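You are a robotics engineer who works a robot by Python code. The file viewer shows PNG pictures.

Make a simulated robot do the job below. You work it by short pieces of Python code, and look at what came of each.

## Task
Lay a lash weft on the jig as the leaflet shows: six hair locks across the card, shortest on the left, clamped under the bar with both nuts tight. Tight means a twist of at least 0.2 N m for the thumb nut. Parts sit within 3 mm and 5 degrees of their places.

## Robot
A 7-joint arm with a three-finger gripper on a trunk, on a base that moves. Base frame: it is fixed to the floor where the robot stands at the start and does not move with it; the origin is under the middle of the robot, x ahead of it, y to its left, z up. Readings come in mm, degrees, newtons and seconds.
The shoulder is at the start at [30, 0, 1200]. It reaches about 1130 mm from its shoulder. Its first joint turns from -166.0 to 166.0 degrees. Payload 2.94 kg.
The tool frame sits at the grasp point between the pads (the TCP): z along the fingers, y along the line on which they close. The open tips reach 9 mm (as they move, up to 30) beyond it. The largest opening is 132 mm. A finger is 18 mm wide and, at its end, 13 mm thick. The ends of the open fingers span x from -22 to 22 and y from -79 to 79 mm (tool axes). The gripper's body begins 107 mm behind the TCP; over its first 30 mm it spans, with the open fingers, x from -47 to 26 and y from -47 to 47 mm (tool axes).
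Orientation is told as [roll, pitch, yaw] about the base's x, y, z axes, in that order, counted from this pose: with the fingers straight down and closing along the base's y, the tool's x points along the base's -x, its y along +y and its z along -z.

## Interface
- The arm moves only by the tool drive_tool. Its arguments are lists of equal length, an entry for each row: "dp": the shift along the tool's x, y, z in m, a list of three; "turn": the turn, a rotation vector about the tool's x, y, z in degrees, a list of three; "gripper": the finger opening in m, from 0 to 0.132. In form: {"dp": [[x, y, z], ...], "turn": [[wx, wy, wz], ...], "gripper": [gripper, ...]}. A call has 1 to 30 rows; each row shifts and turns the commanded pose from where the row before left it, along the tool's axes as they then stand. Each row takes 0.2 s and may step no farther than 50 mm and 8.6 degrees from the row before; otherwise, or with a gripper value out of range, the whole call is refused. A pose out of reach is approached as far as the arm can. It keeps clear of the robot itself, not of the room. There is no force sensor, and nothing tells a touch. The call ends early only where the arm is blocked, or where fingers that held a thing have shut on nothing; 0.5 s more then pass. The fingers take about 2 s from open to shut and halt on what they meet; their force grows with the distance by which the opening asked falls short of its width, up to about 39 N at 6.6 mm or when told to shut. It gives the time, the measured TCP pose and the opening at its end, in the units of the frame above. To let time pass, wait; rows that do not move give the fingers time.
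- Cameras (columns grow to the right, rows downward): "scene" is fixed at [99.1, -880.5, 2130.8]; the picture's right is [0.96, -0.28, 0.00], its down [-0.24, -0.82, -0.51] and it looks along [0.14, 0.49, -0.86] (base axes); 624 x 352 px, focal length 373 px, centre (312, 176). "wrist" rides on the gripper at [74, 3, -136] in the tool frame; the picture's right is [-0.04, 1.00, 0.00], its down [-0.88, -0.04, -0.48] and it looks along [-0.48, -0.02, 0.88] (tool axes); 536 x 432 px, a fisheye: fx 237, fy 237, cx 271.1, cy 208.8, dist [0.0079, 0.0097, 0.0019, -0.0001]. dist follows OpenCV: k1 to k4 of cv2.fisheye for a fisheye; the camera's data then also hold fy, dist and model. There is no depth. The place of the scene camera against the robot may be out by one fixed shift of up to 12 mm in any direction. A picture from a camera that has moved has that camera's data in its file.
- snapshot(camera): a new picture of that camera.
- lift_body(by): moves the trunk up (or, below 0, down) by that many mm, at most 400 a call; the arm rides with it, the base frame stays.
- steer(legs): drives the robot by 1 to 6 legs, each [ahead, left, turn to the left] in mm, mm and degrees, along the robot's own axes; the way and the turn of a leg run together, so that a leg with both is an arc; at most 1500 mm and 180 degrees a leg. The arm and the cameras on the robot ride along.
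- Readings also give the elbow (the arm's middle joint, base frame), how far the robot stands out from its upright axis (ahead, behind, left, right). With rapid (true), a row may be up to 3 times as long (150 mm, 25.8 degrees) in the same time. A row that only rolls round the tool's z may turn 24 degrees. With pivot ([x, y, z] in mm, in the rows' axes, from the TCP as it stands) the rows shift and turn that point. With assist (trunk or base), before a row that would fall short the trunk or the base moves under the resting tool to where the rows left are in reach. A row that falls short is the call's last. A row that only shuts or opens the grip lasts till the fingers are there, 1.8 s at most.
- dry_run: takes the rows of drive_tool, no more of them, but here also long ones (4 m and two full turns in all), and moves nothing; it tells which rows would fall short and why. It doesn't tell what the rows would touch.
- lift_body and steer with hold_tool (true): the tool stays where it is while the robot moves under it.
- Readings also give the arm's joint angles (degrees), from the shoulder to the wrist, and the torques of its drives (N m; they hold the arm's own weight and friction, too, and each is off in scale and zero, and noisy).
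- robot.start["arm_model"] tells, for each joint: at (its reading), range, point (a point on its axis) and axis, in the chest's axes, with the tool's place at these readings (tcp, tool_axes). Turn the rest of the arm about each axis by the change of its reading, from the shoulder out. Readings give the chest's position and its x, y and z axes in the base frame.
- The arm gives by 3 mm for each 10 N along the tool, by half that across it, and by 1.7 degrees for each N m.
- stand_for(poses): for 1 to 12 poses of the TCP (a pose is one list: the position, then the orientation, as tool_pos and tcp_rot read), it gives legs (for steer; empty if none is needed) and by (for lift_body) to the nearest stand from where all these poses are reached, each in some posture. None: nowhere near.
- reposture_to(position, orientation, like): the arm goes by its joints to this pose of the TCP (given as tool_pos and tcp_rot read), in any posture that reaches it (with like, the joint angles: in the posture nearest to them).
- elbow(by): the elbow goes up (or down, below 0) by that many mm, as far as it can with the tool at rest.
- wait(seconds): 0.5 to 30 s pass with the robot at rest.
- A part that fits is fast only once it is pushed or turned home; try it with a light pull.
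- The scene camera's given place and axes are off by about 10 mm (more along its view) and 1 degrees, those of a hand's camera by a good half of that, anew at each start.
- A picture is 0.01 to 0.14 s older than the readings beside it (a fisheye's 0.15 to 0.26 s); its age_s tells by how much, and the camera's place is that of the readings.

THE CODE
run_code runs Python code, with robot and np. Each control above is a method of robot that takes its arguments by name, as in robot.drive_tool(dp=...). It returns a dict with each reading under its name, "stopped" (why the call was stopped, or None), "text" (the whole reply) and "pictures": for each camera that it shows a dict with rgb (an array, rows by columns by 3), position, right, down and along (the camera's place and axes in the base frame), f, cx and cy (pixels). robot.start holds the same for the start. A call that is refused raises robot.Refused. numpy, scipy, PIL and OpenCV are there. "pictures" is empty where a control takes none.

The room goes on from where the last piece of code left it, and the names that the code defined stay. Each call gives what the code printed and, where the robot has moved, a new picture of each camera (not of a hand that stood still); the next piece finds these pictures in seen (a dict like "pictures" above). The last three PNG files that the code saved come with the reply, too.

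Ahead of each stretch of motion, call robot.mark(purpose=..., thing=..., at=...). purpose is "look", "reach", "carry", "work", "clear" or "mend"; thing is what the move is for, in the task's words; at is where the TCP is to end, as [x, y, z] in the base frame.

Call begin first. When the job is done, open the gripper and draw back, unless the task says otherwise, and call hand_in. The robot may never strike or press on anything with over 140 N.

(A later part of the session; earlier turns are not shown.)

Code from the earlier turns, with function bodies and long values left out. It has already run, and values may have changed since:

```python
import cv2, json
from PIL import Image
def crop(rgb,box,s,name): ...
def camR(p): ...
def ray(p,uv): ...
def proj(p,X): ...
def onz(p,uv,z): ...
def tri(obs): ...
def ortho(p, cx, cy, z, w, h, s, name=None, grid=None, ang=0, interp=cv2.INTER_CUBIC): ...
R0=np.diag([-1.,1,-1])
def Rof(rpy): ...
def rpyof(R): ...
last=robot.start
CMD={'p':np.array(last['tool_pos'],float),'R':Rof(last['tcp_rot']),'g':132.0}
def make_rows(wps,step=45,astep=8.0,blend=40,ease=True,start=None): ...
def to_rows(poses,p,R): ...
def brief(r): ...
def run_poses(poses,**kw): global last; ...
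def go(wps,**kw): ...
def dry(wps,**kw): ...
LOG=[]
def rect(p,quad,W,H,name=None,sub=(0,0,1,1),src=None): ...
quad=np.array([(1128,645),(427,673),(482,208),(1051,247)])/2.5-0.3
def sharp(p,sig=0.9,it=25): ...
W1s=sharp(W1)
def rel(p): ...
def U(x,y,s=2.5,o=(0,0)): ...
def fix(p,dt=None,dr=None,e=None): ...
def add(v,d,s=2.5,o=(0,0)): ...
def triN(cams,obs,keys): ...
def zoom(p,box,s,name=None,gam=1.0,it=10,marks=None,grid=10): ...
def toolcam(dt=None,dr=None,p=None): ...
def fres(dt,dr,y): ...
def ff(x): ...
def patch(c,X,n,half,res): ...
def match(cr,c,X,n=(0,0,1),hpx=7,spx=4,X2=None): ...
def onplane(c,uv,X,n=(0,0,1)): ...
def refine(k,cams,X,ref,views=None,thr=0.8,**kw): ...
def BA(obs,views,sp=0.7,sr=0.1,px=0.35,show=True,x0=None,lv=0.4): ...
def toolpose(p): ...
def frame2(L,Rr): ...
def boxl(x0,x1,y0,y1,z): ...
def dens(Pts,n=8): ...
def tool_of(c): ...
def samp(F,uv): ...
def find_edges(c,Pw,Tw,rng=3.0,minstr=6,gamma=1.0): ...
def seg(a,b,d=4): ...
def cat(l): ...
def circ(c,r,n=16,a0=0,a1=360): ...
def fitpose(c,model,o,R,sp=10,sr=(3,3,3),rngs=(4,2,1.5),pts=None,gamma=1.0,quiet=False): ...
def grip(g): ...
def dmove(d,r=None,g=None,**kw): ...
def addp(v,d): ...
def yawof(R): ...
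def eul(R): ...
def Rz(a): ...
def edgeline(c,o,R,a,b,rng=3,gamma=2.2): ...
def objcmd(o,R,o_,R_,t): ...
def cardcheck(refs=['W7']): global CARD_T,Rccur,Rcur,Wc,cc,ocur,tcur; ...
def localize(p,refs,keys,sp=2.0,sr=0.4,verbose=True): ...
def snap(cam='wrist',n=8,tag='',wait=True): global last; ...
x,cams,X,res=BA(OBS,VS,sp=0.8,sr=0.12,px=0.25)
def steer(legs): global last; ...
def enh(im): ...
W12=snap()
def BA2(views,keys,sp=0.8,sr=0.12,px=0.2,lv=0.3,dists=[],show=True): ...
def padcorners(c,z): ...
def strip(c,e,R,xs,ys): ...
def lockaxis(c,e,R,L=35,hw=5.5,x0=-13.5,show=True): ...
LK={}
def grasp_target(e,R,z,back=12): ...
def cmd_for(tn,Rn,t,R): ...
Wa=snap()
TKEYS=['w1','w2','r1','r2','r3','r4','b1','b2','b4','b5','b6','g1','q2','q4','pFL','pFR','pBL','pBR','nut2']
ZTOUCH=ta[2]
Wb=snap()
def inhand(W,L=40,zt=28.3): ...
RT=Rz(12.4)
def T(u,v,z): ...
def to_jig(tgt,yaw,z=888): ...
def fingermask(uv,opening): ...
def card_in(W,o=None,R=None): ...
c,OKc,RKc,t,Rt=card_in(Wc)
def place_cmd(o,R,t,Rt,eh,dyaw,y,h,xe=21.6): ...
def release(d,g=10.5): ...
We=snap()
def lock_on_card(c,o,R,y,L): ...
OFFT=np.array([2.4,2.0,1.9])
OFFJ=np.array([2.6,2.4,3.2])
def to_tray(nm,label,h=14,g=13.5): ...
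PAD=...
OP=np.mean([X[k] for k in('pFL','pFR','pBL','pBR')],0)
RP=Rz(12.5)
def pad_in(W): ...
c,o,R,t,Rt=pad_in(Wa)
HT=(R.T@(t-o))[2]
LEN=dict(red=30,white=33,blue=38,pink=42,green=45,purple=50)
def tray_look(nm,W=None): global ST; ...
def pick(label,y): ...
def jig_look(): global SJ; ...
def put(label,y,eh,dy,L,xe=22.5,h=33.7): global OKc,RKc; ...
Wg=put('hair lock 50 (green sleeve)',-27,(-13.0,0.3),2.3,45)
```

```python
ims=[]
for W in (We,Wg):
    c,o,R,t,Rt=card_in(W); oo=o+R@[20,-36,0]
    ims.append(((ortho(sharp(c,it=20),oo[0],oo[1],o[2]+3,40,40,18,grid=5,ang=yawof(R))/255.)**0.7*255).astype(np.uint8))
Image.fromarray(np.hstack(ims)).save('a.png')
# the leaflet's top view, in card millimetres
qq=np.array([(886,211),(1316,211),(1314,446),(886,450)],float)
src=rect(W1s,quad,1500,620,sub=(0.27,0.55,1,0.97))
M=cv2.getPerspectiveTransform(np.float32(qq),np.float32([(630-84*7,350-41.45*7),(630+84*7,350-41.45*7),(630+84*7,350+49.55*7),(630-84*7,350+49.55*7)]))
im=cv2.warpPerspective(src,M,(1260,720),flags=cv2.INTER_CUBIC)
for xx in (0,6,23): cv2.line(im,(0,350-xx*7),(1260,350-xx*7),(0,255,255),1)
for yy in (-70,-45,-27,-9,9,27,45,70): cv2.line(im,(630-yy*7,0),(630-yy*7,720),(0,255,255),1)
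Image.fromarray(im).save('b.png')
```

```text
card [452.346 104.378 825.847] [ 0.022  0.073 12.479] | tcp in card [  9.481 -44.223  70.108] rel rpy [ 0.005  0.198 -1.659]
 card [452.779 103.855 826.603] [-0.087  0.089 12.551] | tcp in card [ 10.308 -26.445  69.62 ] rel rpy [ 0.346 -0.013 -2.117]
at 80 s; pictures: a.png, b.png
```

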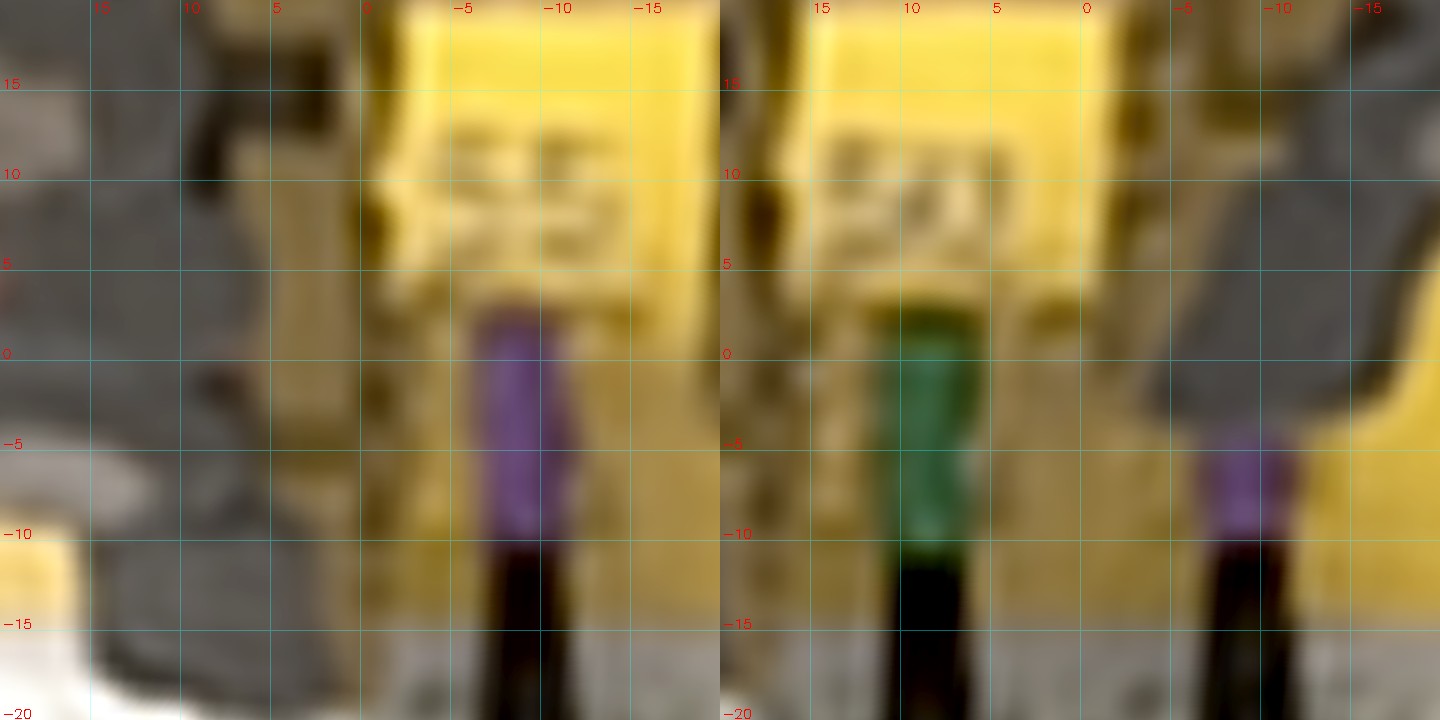

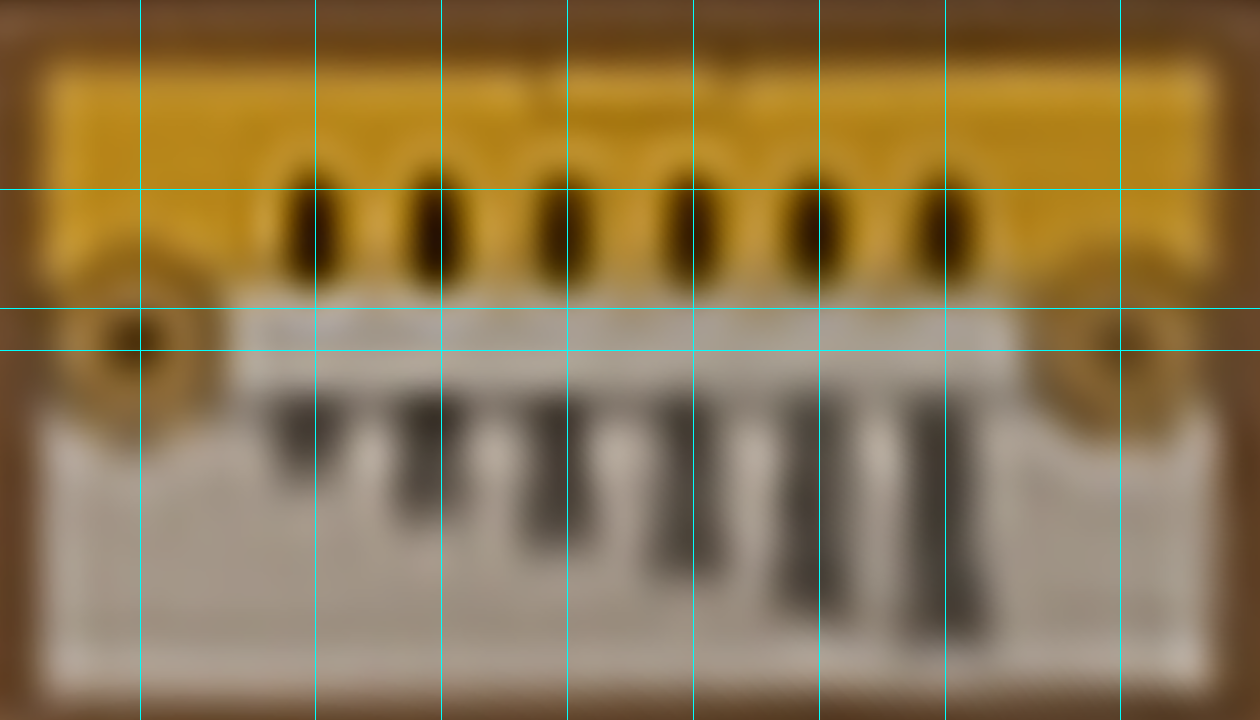

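```python
OFFJ=np.array([2.6,1.5,3.6])
t,R=to_tray('pink','hair lock 45 (pink sleeve)')
```

```text
t 85.7 pos [891.2, -720.6, 834.8] rot [0.1, -0.2, 9.0] open 14.2 stop None
  q [14.7, 48.8, 25.9, 60.0, 0.3, 44.8, -23.9] tq [-0.2, -40.4, -25.52, -10.97, -0.06, 0.11, 0.01] base [158.2, -538.0, 0.1] chest [166.5, -538.8, 1203.2] elbow [573.5, -638.7, 1369.4]
  cmd [ 887.917 -723.182  832.227] [0.    0.    9.217] 13.5
 pad [ 877.457 -740.56   789.966] [ 0.084 -0.248 12.471] | tcp in pad [17.601 16.221 45.061] rel rpy [-0.004  0.12  -3.578]
  lock end [ 902.758 -719.206  792.411] yaw 9.94 width [9.9 7.4 5.4] mad 0.05 junction shift 1.1
 in tool [-11.844  -0.095  42.741]
at 86 s; pictures: scene, wrist, a.png
```

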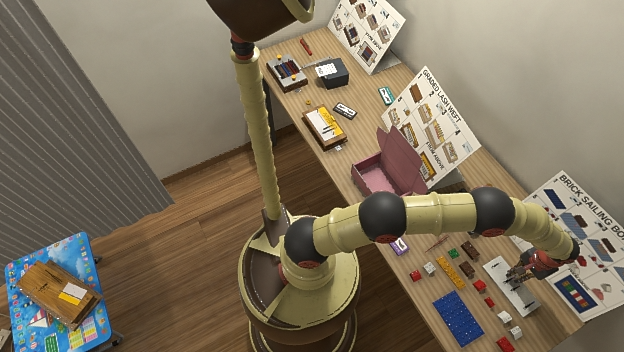

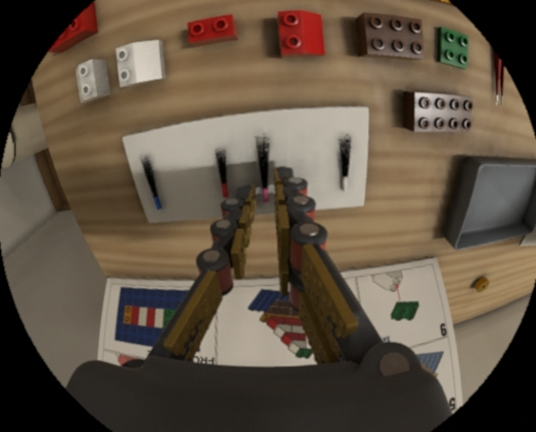

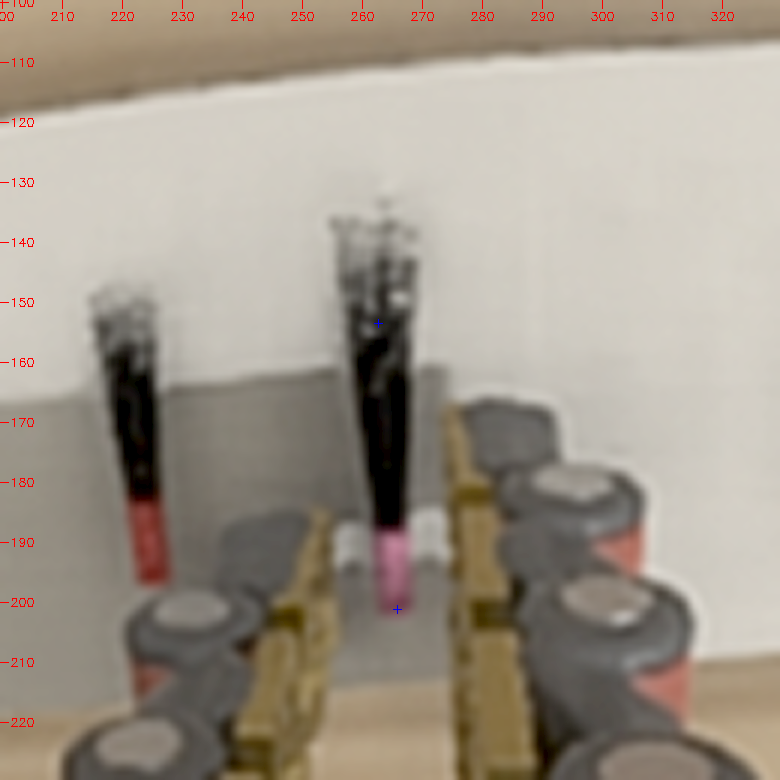

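```python
Wh=pick('hair lock 45 (pink sleeve)',-9)
```

```text
move [ -0.222  -0.283 -14.737]
t 88.3 pos [891.8, -720.8, 818.9] rot [0.3, 0.1, 10.2] open 6.6 stop None
  q [14.7, 50.5, 25.9, 59.1, 0.4, 44.4, -25.2] tq [0.01, -41.27, -25.31, -10.62, 0.1, 0.13, -0.08] base [158.2, -538.0, 0.1] chest [166.6, -538.8, 1203.1] elbow [574.6, -640.8, 1358.7]
  cmd [ 887.695 -723.465  817.49 ] [-0.094  0.123 10.258] 0
t 94.7 pos [462.9, 99.6, 873.9] rot [0.1, 0.1, 10.7] open 6.6 stop None
  q [-66.7, 40.6, 28.3, 66.9, 0.2, 43.8, 55.9] tq [0.14, -38.68, -25.04, -10.54, 0.06, -0.04, -0.05] base [158.2, -538.0, 0.1] chest [162.9, -531.8, 1202.2] elbow [336.0, -201.2, 1414.1]
  cmd [459.985  96.163 870.471] [ 0.    0.   10.69] 0.0
 open 6.6 tq [-0.45, -39.08, -25.17, -10.43, -0.01, -0.03, 0.06]
 card [453.046 103.758 825.156] [-0.098  0.104 12.434] | tcp in card [ 9.846 -7.694 48.94 ] rel rpy [ 0.067 -0.008 -1.766]
 junction -12.2 end 0.2
at 95 s; pictures: scene, wrist, b.png
```

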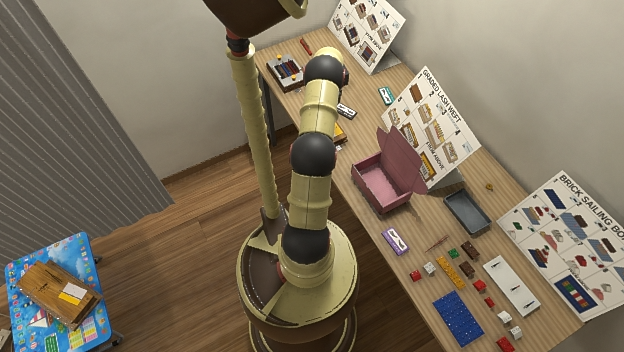

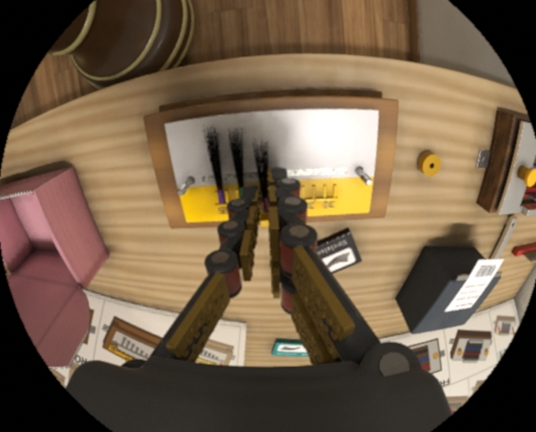

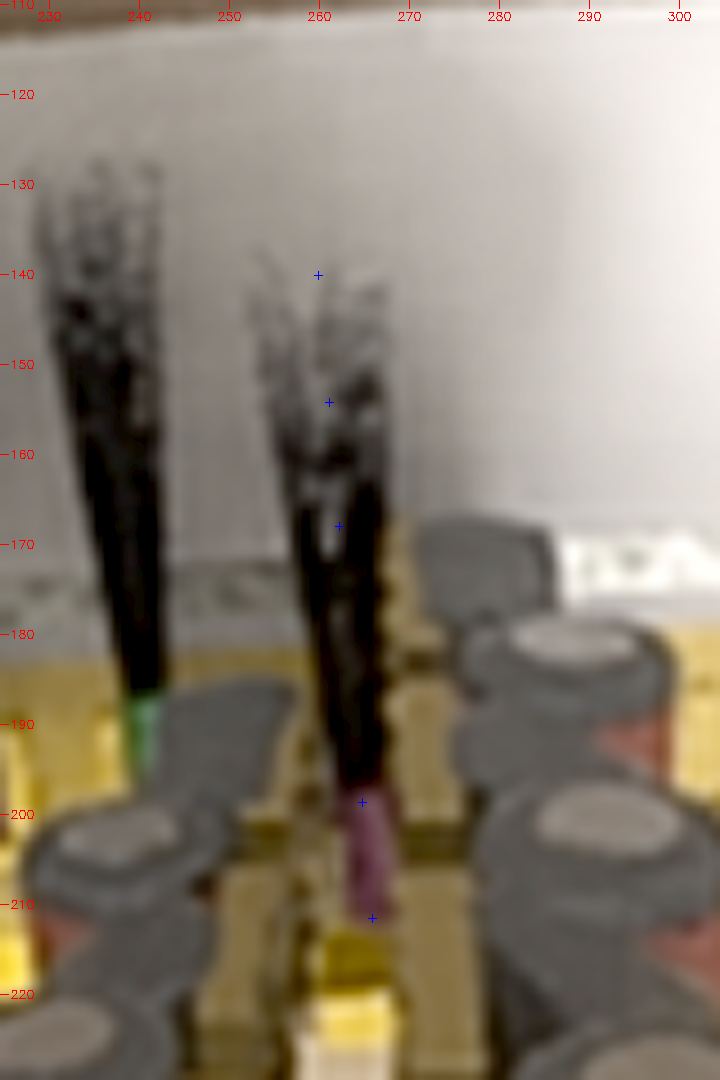

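```python
Wi=put('hair lock 45 (pink sleeve)',-9,(-13.7,0.3),2.0,42,xe=24.2)
def pocket_view(W,yc,w=70,name='a.png'):
    c,o,R,t,Rt=card_in(W); oo=o+R@[15,yc,0]
    Image.fromarray(((ortho(sharp(c,it=20),oo[0],oo[1],o[2]+3,w,36,min(18,1500//w),grid=5,ang=yawof(R))/255.)**0.7*255).astype(np.uint8)).save(name)
pocket_view(Wi,-27)
```

```text
move [  0.858  -0.992 -15.239]
t 96.5 pos [463.2, 98.0, 860.1] rot [0.0, 0.1, 10.7] open 6.6 stop None
  q [-66.6, 41.8, 28.6, 66.4, 0.2, 42.8, 55.8] tq [-0.38, -39.47, -24.96, -10.21, -0.07, -0.01, 0.01] base [158.2, -538.0, 0.1] chest [163.0, -531.7, 1202.2] elbow [337.5, -195.6, 1410.7]
  cmd [460.843  95.171 855.232] [-0.068  0.008 10.455] 0.0
 card [452.171 104.297 826.461] [-0.108  0.046 12.495] | tcp in card [ 9.634 -8.873 33.838] rel rpy [ 0.092  0.022 -1.753]
 lock end in card [23.327 -8.947  5.534] tq [-0.28, -38.1, -25.39, -10.62, 0.0, 0.15, -0.03]
t 98.4 pos [464.3, 98.3, 861.0] rot [0.0, 0.3, 10.3] open 10.1 stop None
  q [-66.6, 41.9, 28.6, 66.3, 0.2, 43.0, 56.2] tq [-0.12, -38.12, -24.67, -10.29, -0.04, 0.04, -0.04] base [158.2, -538.0, 0.1] chest [162.9, -531.9, 1202.2] elbow [337.9, -193.6, 1405.9]
  cmd [460.843  95.171 855.232] [-0.068  0.008 10.455] 10.0
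t 100.0 pos [464.9, 97.3, 895.4] rot [0.3, -0.4, 10.2] open 13.5 stop None
  q [-66.7, 38.4, 28.1, 68.1, -0.3, 44.6, 56.7] tq [-0.51, -37.87, -25.04, -10.14, -0.09, 0.08, 0.04] base [158.2, -538.0, 0.1] chest [162.9, -531.8, 1202.2] elbow [331.8, -207.1, 1429.7]
  cmd [460.843  95.171 891.232] [-0.068  0.008 10.455] 13.5
 card [452.637 103.44  825.505] [-0.108  0.096 12.486] | tcp in card [ 9.926 -8.555 70.016] rel rpy [ 0.196 -0.434 -2.299]
 lock y -45 : end [ 22.4  -45.24] yaw 0.65
 lock y -27 : end [ 21.6  -27.66] yaw 0.07
 lock y -9 : end [22.7  -9.13] yaw 0.2
 card [452.637 103.44  825.505] [-0.108  0.096 12.486] | tcp in card [ 9.926 -8.555 70.016] rel rpy [ 0.196 -0.434 -2.299]
at 101 s; pictures: scene, wrist, b.png, a.png
```

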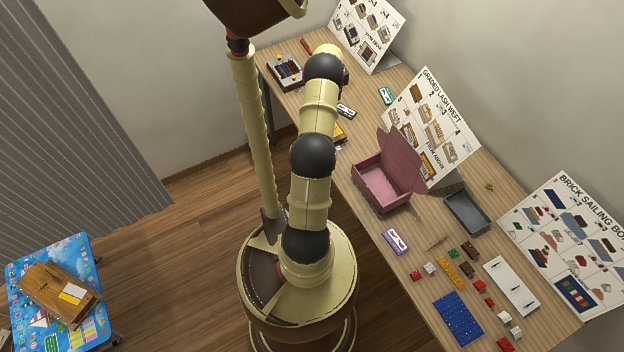

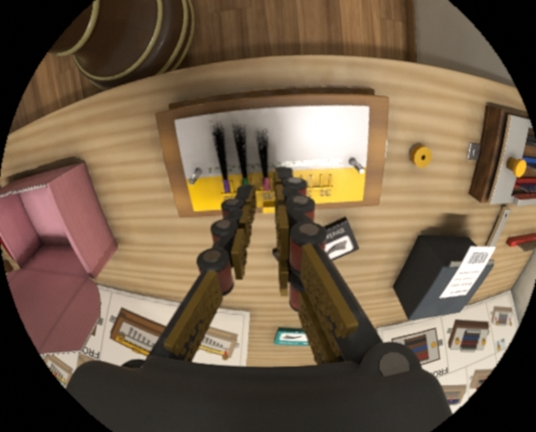

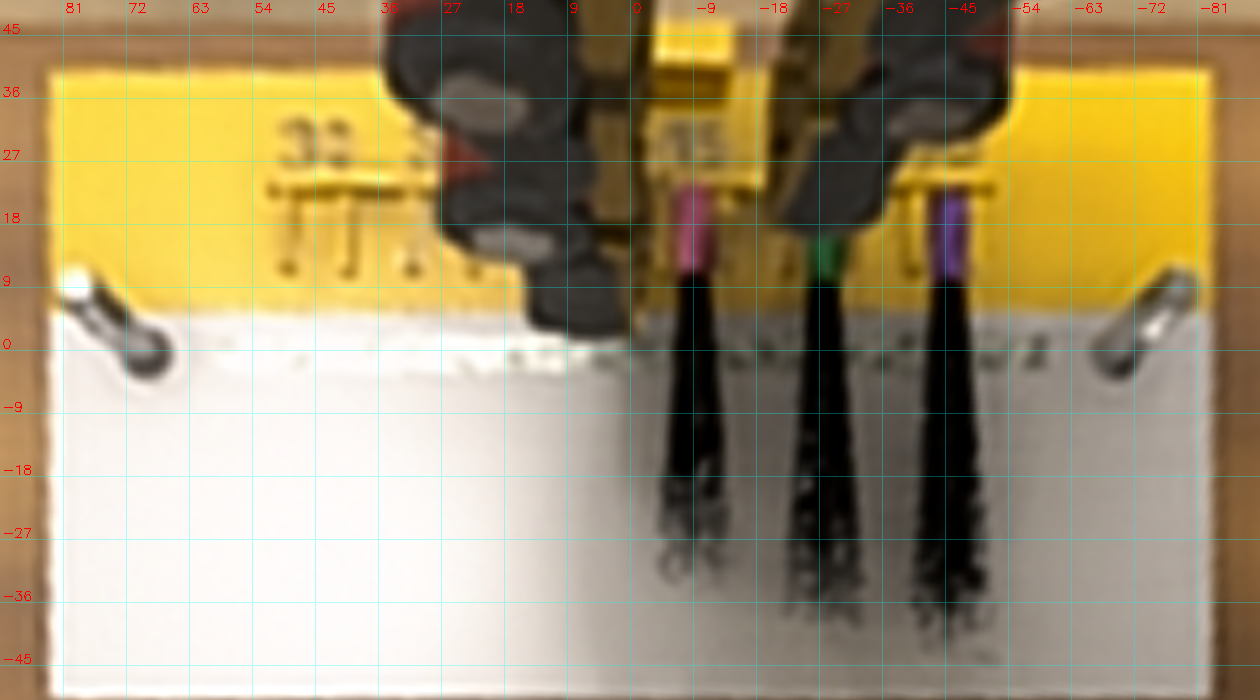

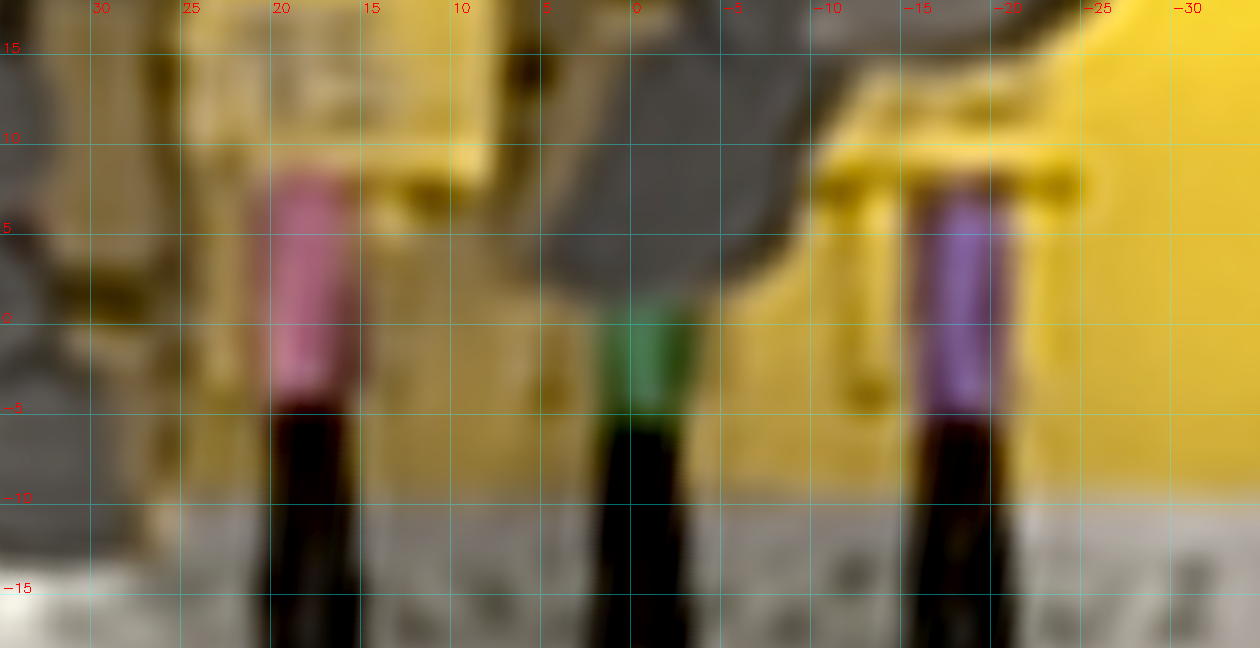

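```python
OFFJ=np.array([2.4,2.2,3.8])
t,R=to_tray('blue','hair lock 40 (blue sleeve)')
```

```text
t 107.1 pos [909.4, -814.0, 833.9] rot [0.3, -0.1, 12.3] open 13.5 stop None
  q [21.1, 56.8, 21.4, 50.1, 0.6, 51.5, -33.8] tq [-0.59, -43.57, -26.49, -11.57, 0.0, 0.05, -0.01] base [158.2, -538.0, 0.1] chest [165.8, -540.6, 1203.0] elbow [576.0, -689.6, 1329.0]
  cmd [ 906.548 -816.309  832.227] [ 0.     0.    12.338] 13.5
 pad [ 877.53  -739.64   790.192] [-0.175 -0.137 12.608] | tcp in pad [ 14.976 -79.696  43.525] rel rpy [ 0.683  0.206 -0.273]
  lock end [ 921.136 -812.014  792.797] yaw 12.89 width [8.9 7.3 5.4] mad 0.05 junction shift 0.9
 in tool [-11.938  -0.892  41.178]
at 108 s; pictures: scene, wrist, a.png
```

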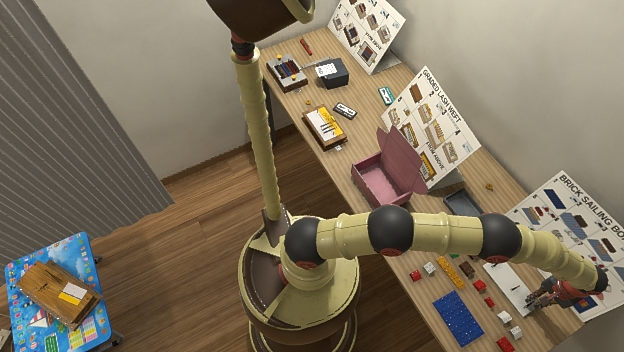

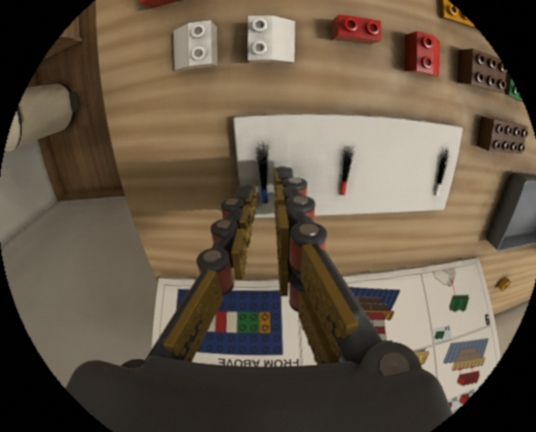

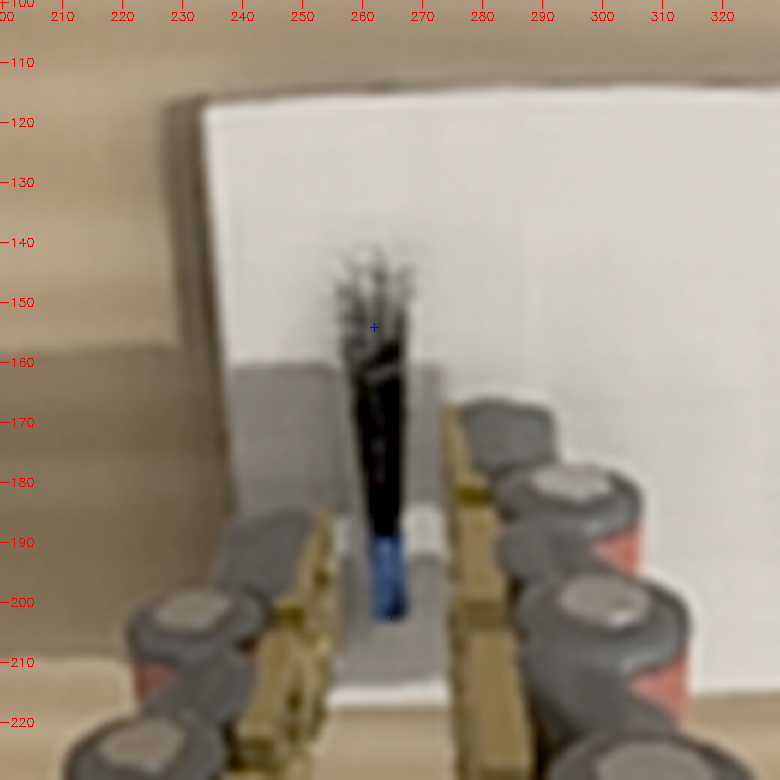

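```python
ST[0][2]-=0.3
Wj=pick('hair lock 40 (blue sleeve)',9)
```

```text
move [ -0.165  -0.697 -13.52 ]
t 109.7 pos [908.2, -814.0, 819.6] rot [-0.1, -0.1, 12.8] open 6.8 stop None
  q [21.0, 57.7, 21.7, 49.7, 0.1, 50.3, -33.9] tq [-0.35, -43.25, -26.25, -11.5, -0.04, 0.13, -0.08] base [158.2, -538.0, 0.1] chest [165.9, -540.6, 1203.0] elbow [578.7, -686.8, 1324.9]
  cmd [ 906.383 -817.006  818.707] [-0.509 -0.068 12.898] 0
t 116.5 pos [458.7, 114.7, 872.5] rot [0.0, -0.3, 10.8] open 6.8 stop None
  q [-67.6, 42.0, 28.0, 64.4, -0.1, 44.9, 57.0] tq [0.05, -38.97, -25.52, -10.71, -0.06, 0.01, -0.03] base [158.2, -538.0, 0.1] chest [161.5, -531.7, 1202.8] elbow [329.6, -191.4, 1405.5]
  cmd [457.302 112.242 869.356] [ 0.     0.    10.634] 0.0
 open 6.8 tq [-0.29, -39.79, -25.34, -10.45, 0.01, -0.05, -0.02]
 card [452.269 102.703 825.255] [-0.018  0.052 12.555] | tcp in card [ 8.21   9.713 47.87 ] rel rpy [ 0.088 -0.308 -1.76 ]
 junction -9.9 end -0.3
at 117 s; pictures: scene, wrist, b.png
```

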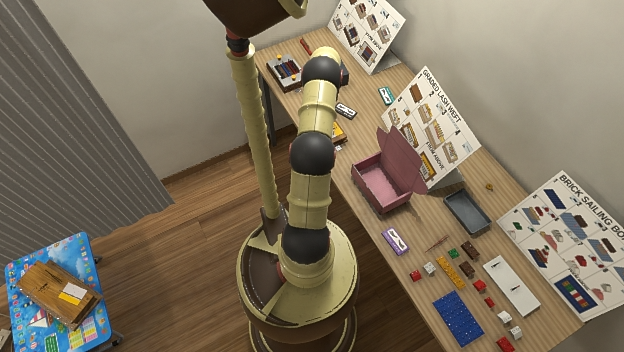

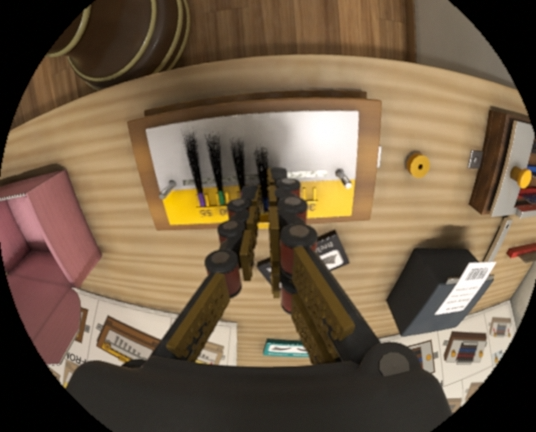

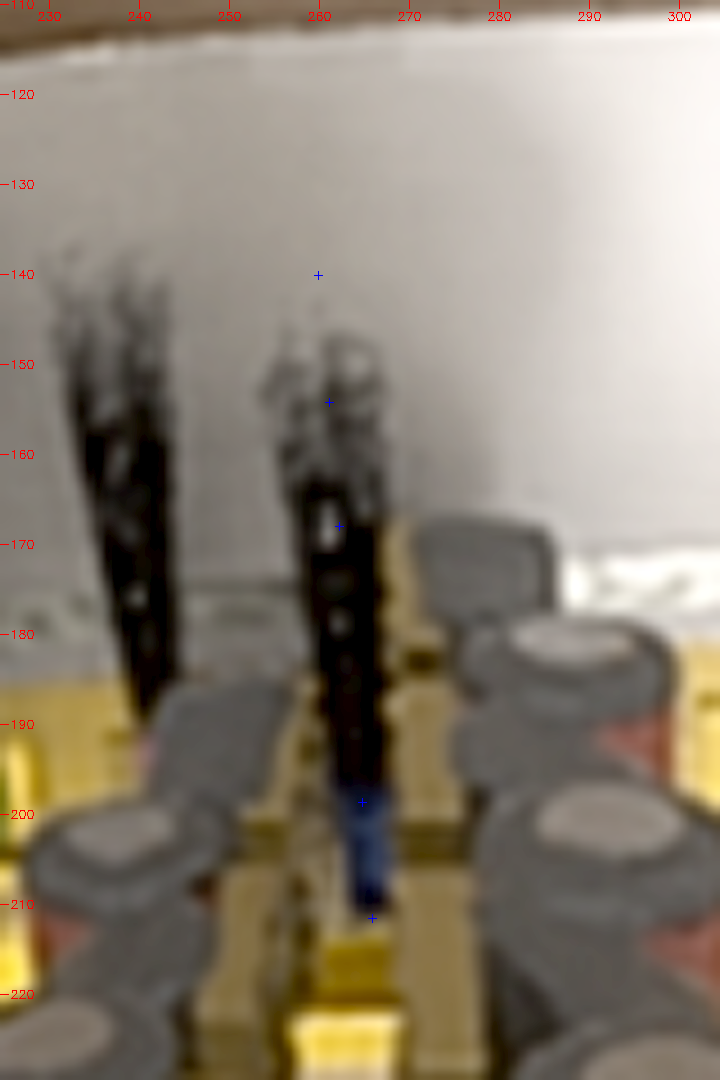

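```python
Wk=put('hair lock 40 (blue sleeve)',9,(-13.4,0.3),2.0,38,xe=23.4)
pocket_view(Wk,-18,w=80)
```

```text
move [  1.852  -0.151 -14.172]
t 118.3 pos [462.0, 113.7, 859.3] rot [0.0, 0.2, 10.4] open 6.8 stop None
  q [-67.3, 43.5, 28.1, 63.5, 0.3, 44.5, 56.7] tq [-0.05, -39.08, -25.72, -10.8, 0.01, 0.05, -0.06] base [158.2, -538.0, 0.1] chest [161.5, -531.6, 1202.8] elbow [333.7, -186.0, 1395.7]
  cmd [459.154 112.091 855.184] [-0.089  0.308 10.394] 0.0
 card [453.017 101.74  825.893] [-0.113  0.108 12.438] | tcp in card [10.524  8.988 34.221] rel rpy [ 0.059  0.17  -2.058]
 lock end in card [23.843  8.838  5.881] tq [-0.34, -39.18, -25.81, -10.63, -0.01, 0.05, -0.01]
t 119.9 pos [461.1, 114.5, 861.0] rot [-0.1, 0.3, 10.4] open 9.9 stop None
  q [-67.2, 43.7, 28.0, 63.4, 0.4, 44.7, 56.6] tq [-0.22, -39.69, -25.32, -10.56, -0.01, -0.06, -0.04] base [158.2, -538.0, 0.1] chest [161.5, -531.7, 1202.8] elbow [336.7, -188.6, 1398.7]
  cmd [459.154 112.091 855.184] [-0.089  0.308 10.394] 10.2
t 121.7 pos [461.8, 114.8, 895.7] rot [-0.1, 0.4, 10.4] open 12.8 stop None
  q [-67.2, 40.8, 27.2, 64.6, 0.5, 47.3, 56.5] tq [-0.47, -39.49, -25.04, -10.77, -0.04, -0.07, -0.05] base [158.2, -538.0, 0.1] chest [161.5, -531.6, 1202.8] elbow [331.3, -198.9, 1417.9]
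  cmd [459.154 112.091 891.184] [-0.089  0.308 10.394] 13.5
 card [452.776 102.738 825.979] [-0.098  0.042 12.582] | tcp in card [11.112  8.95  70.004] rel rpy [-0.064  0.344 -2.116]
 lock y -45 : end [ 21.8  -45.18] yaw 0.74
 lock y -27 : end [ 20.9  -27.79] yaw -0.34
 lock y -9 : end [22.8  -9.44] yaw 0.27
 lock y 9 : end [24.3   9.26] yaw 0.68
 card [452.776 102.738 825.979] [-0.098  0.042 12.582] | tcp in card [11.112  8.95  70.004] rel rpy [-0.064  0.344 -2.116]
at 122 s; pictures: scene, wrist, b.png, a.png
```

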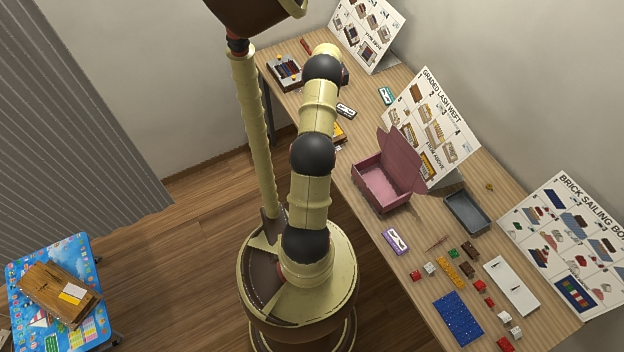

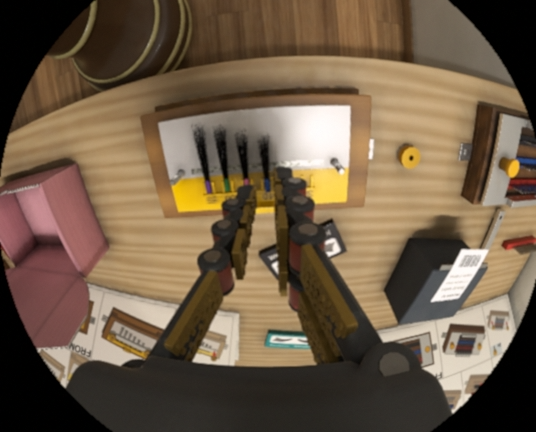

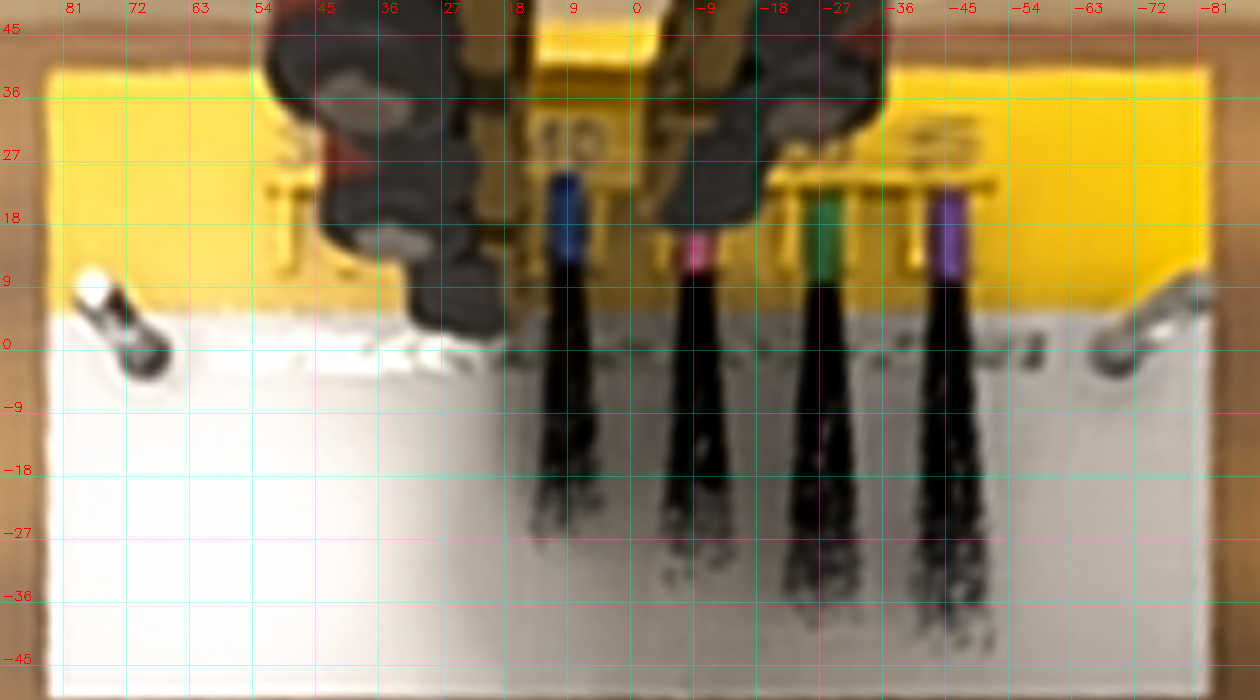

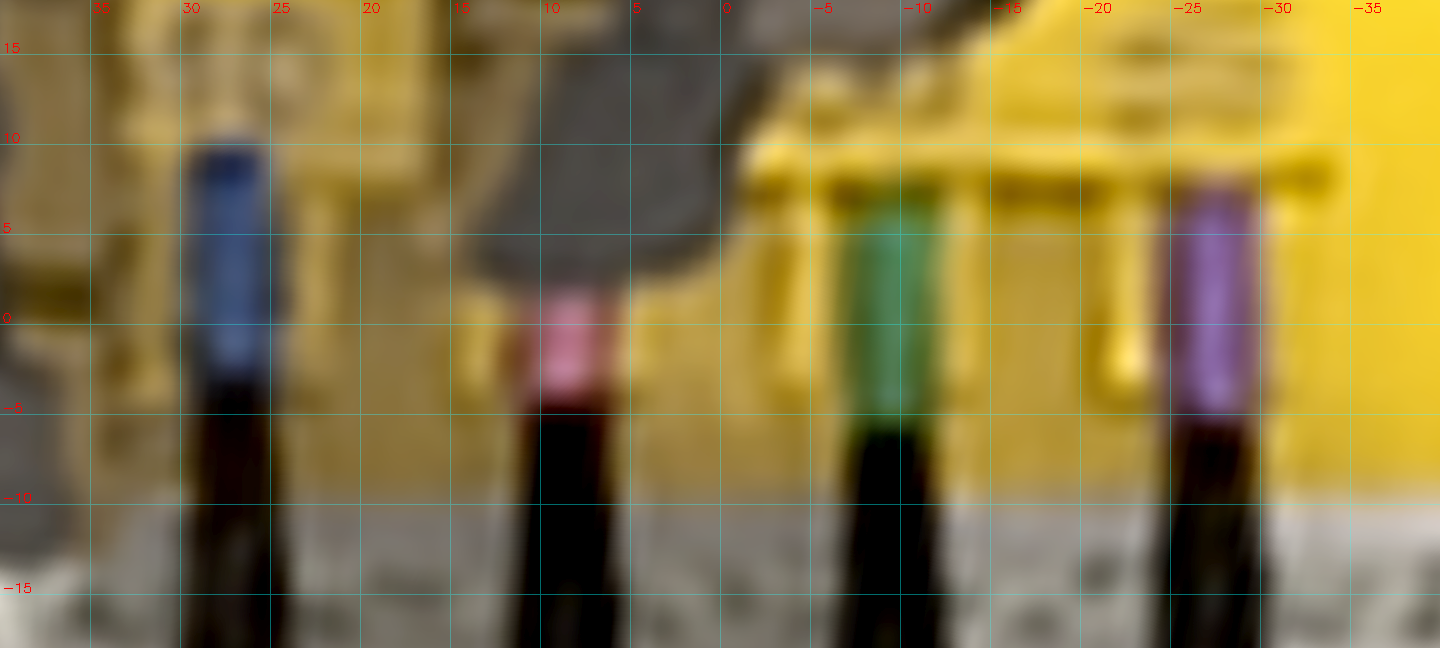

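```python
c,o,R,t,Rt=card_in(Wk)
robot.mark(purpose='mend',thing='hair lock 40 (blue sleeve)',at=(o+R@[9.3,9,33.3]).tolist())
p,Rn=place_cmd(o,R,t,Rt,(-13.4,0.3),1.8,9.1,33.4,23.9); print(p-CMD['p'])
go([(p+[0,0,10],Rn,9.8),(p,Rn,9.8)],step=8,blend=4)
W=snap(); c,o,R,t,Rt=card_in(W); brief(last)
a_=zoom(W,(235,140,295,225),9,gam=0.6)
grip(0); W=snap(); brief(last); c,o,R,t,Rt=card_in(W)
Image.fromarray(np.hstack([zoom(LOG[-4],(235,140,295,225),9,gam=0.6),a_,zoom(W,(235,140,295,225),9,gam=0.6)])).save('a.png')
```

```text
card [452.776 102.738 825.979] [-0.098  0.042 12.582] | tcp in card [11.112  8.95  70.004] rel rpy [-0.064  0.344 -2.116]
[ -0.672   0.064 -36.604]
t 123.9 pos [460.7, 113.9, 859.8] rot [0.2, -0.2, 10.9] open 9.9 stop None
  q [-67.4, 43.4, 28.2, 63.7, 0.0, 44.1, 56.5] tq [-0.08, -38.22, -25.36, -10.72, 0.03, -0.16, -0.06] base [158.2, -538.0, 0.1] chest [161.5, -531.6, 1202.9] elbow [336.1, -191.5, 1396.7]
  cmd [458.483 112.154 854.581] [-0.025 -0.036 10.71 ] 9.800000000000182
 card [452.159 103.062 826.479] [-0.076  0.078 12.424] | tcp in card [10.886  8.984 33.887] rel rpy [ 0.269 -0.222 -1.519]
t 124.4 pos [460.8, 113.9, 859.8] rot [0.3, -0.2, 10.9] open 9.8 stop None
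  q [-67.4, 43.4, 28.2, 63.7, 0.0, 44.0, 56.5] tq [-0.58, -38.64, -25.23, -10.56, -0.05, -0.12, 0.0] base [158.2, -538.0, 0.1] chest [161.4, -531.9, 1202.9] elbow [334.9, -188.3, 1397.0]
  cmd [458.483 112.154 854.581] [-0.025 -0.036 10.71 ] 9.800000000000182
t 125.4 pos [460.2, 113.4, 859.6] rot [0.2, -0.1, 10.9] open 0.0 stop None
  q [-67.4, 43.3, 28.2, 63.8, 0.0, 44.1, 56.4] tq [0.01, -39.28, -25.48, -10.64, -0.05, -0.02, -0.01] base [158.2, -538.0, 0.1] chest [161.5, -531.6, 1202.8] elbow [332.8, -191.5, 1399.1]
  cmd [458.483 112.154 854.581] [-0.025 -0.036 10.71 ] 0
t 125.9 pos [460.2, 113.4, 859.7] rot [0.2, -0.1, 10.9] open 0.0 stop None
  q [-67.4, 43.3, 28.2, 63.8, 0.0, 44.1, 56.5] tq [-0.57, -39.41, -25.44, -10.51, -0.01, 0.06, -0.01] base [158.2, -538.0, 0.1] chest [161.5, -531.6, 1202.8] elbow [332.8, -191.5, 1399.1]
  cmd [458.483 112.154 854.581] [-0.025 -0.036 10.71 ] 0
 card [452.669 102.895 826.388] [-0.079  0.068 12.308] | tcp in card [ 9.741  8.878 33.881] rel rpy [ 0.214 -0.14  -1.401]
at 126 s; pictures: scene, wrist, a.png
```

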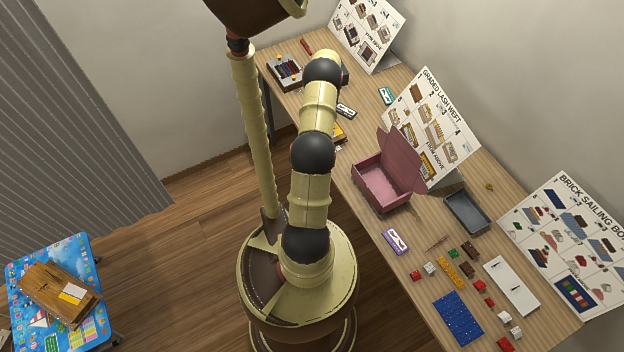

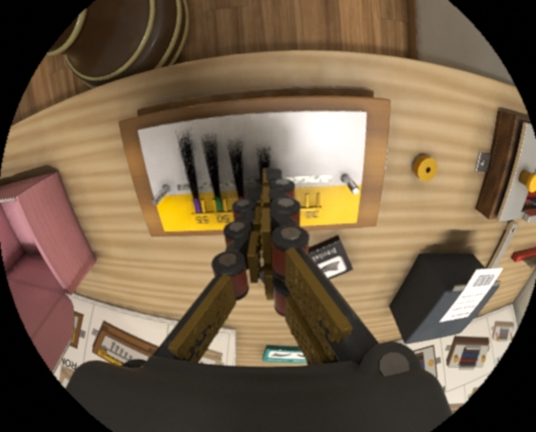

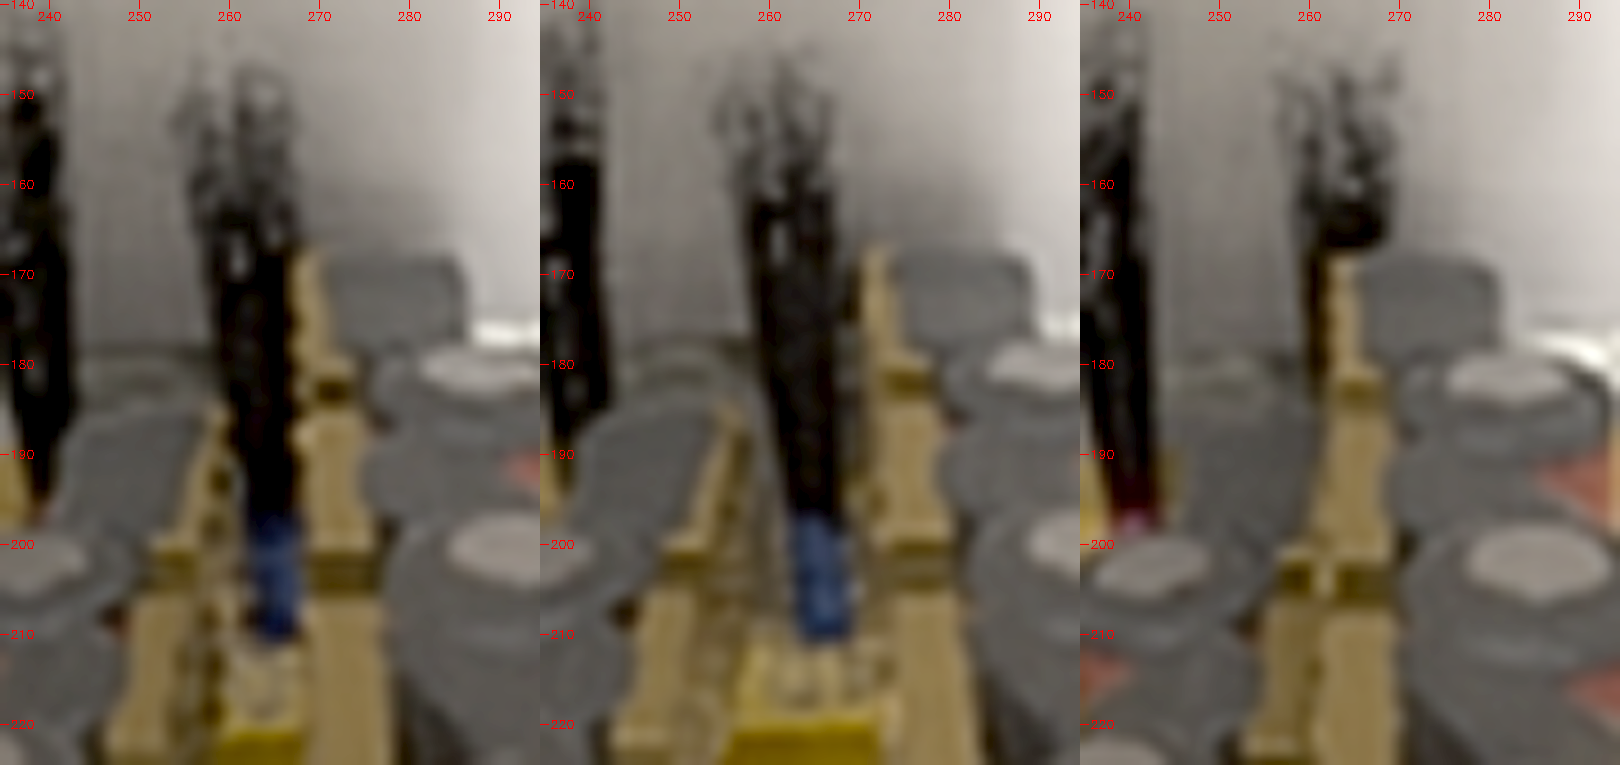

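```python
robot.mark(purpose='clear',thing='hair lock 40 (blue sleeve)',at=(t+[0,0,36]).tolist())
p=CMD['p'].copy(); go([(p+[0,0,12],None,0),(p+[0,0,36],None,13.5)],step=9,blend=3)
Wl=snap(); c,o,R,t,Rt=card_in(Wl)
for yy,LL in zip((-45,-27,-9,9),(50,46,42,38)): lock_on_card(c,o,R,yy,LL)
ortho(sharp(c,it=10),o[0],o[1],o[2]+2.5,180,100,7,'b.png',grid=9,ang=yawof(R)); pocket_view(Wl,-18,w=80)
```

```text
t 127.5 pos [460.9, 113.3, 895.8] rot [0.3, 0.1, 10.9] open 13.2 stop None
  q [-67.3, 40.4, 27.4, 65.0, 0.1, 46.5, 56.3] tq [-0.27, -38.49, -26.02, -11.62, 0.0, 0.11, -0.07] base [158.2, -538.0, 0.1] chest [161.4, -531.8, 1202.8] elbow [331.0, -201.5, 1421.2]
  cmd [458.483 112.154 890.581] [-0.025 -0.036 10.71 ] 13.5
 card [453.21  102.862 826.697] [-0.001  0.001 12.27 ] | tcp in card [10.042  9.184 69.531] rel rpy [ 0.231 -0.129 -1.447]
 lock y -45 : end [ 21.4  -45.17] yaw 0.6
 lock y -27 : end [ 21.2  -27.57] yaw -0.03
 lock y -9 : end [22.4  -9.51] yaw 0.19
 lock y 9 : end [22.9  8.5] yaw -2.25
 card [453.21  102.862 826.697] [-0.001  0.001 12.27 ] | tcp in card [10.042  9.184 69.531] rel rpy [ 0.231 -0.129 -1.447]
at 128 s; pictures: scene, wrist, b.png, a.png
```

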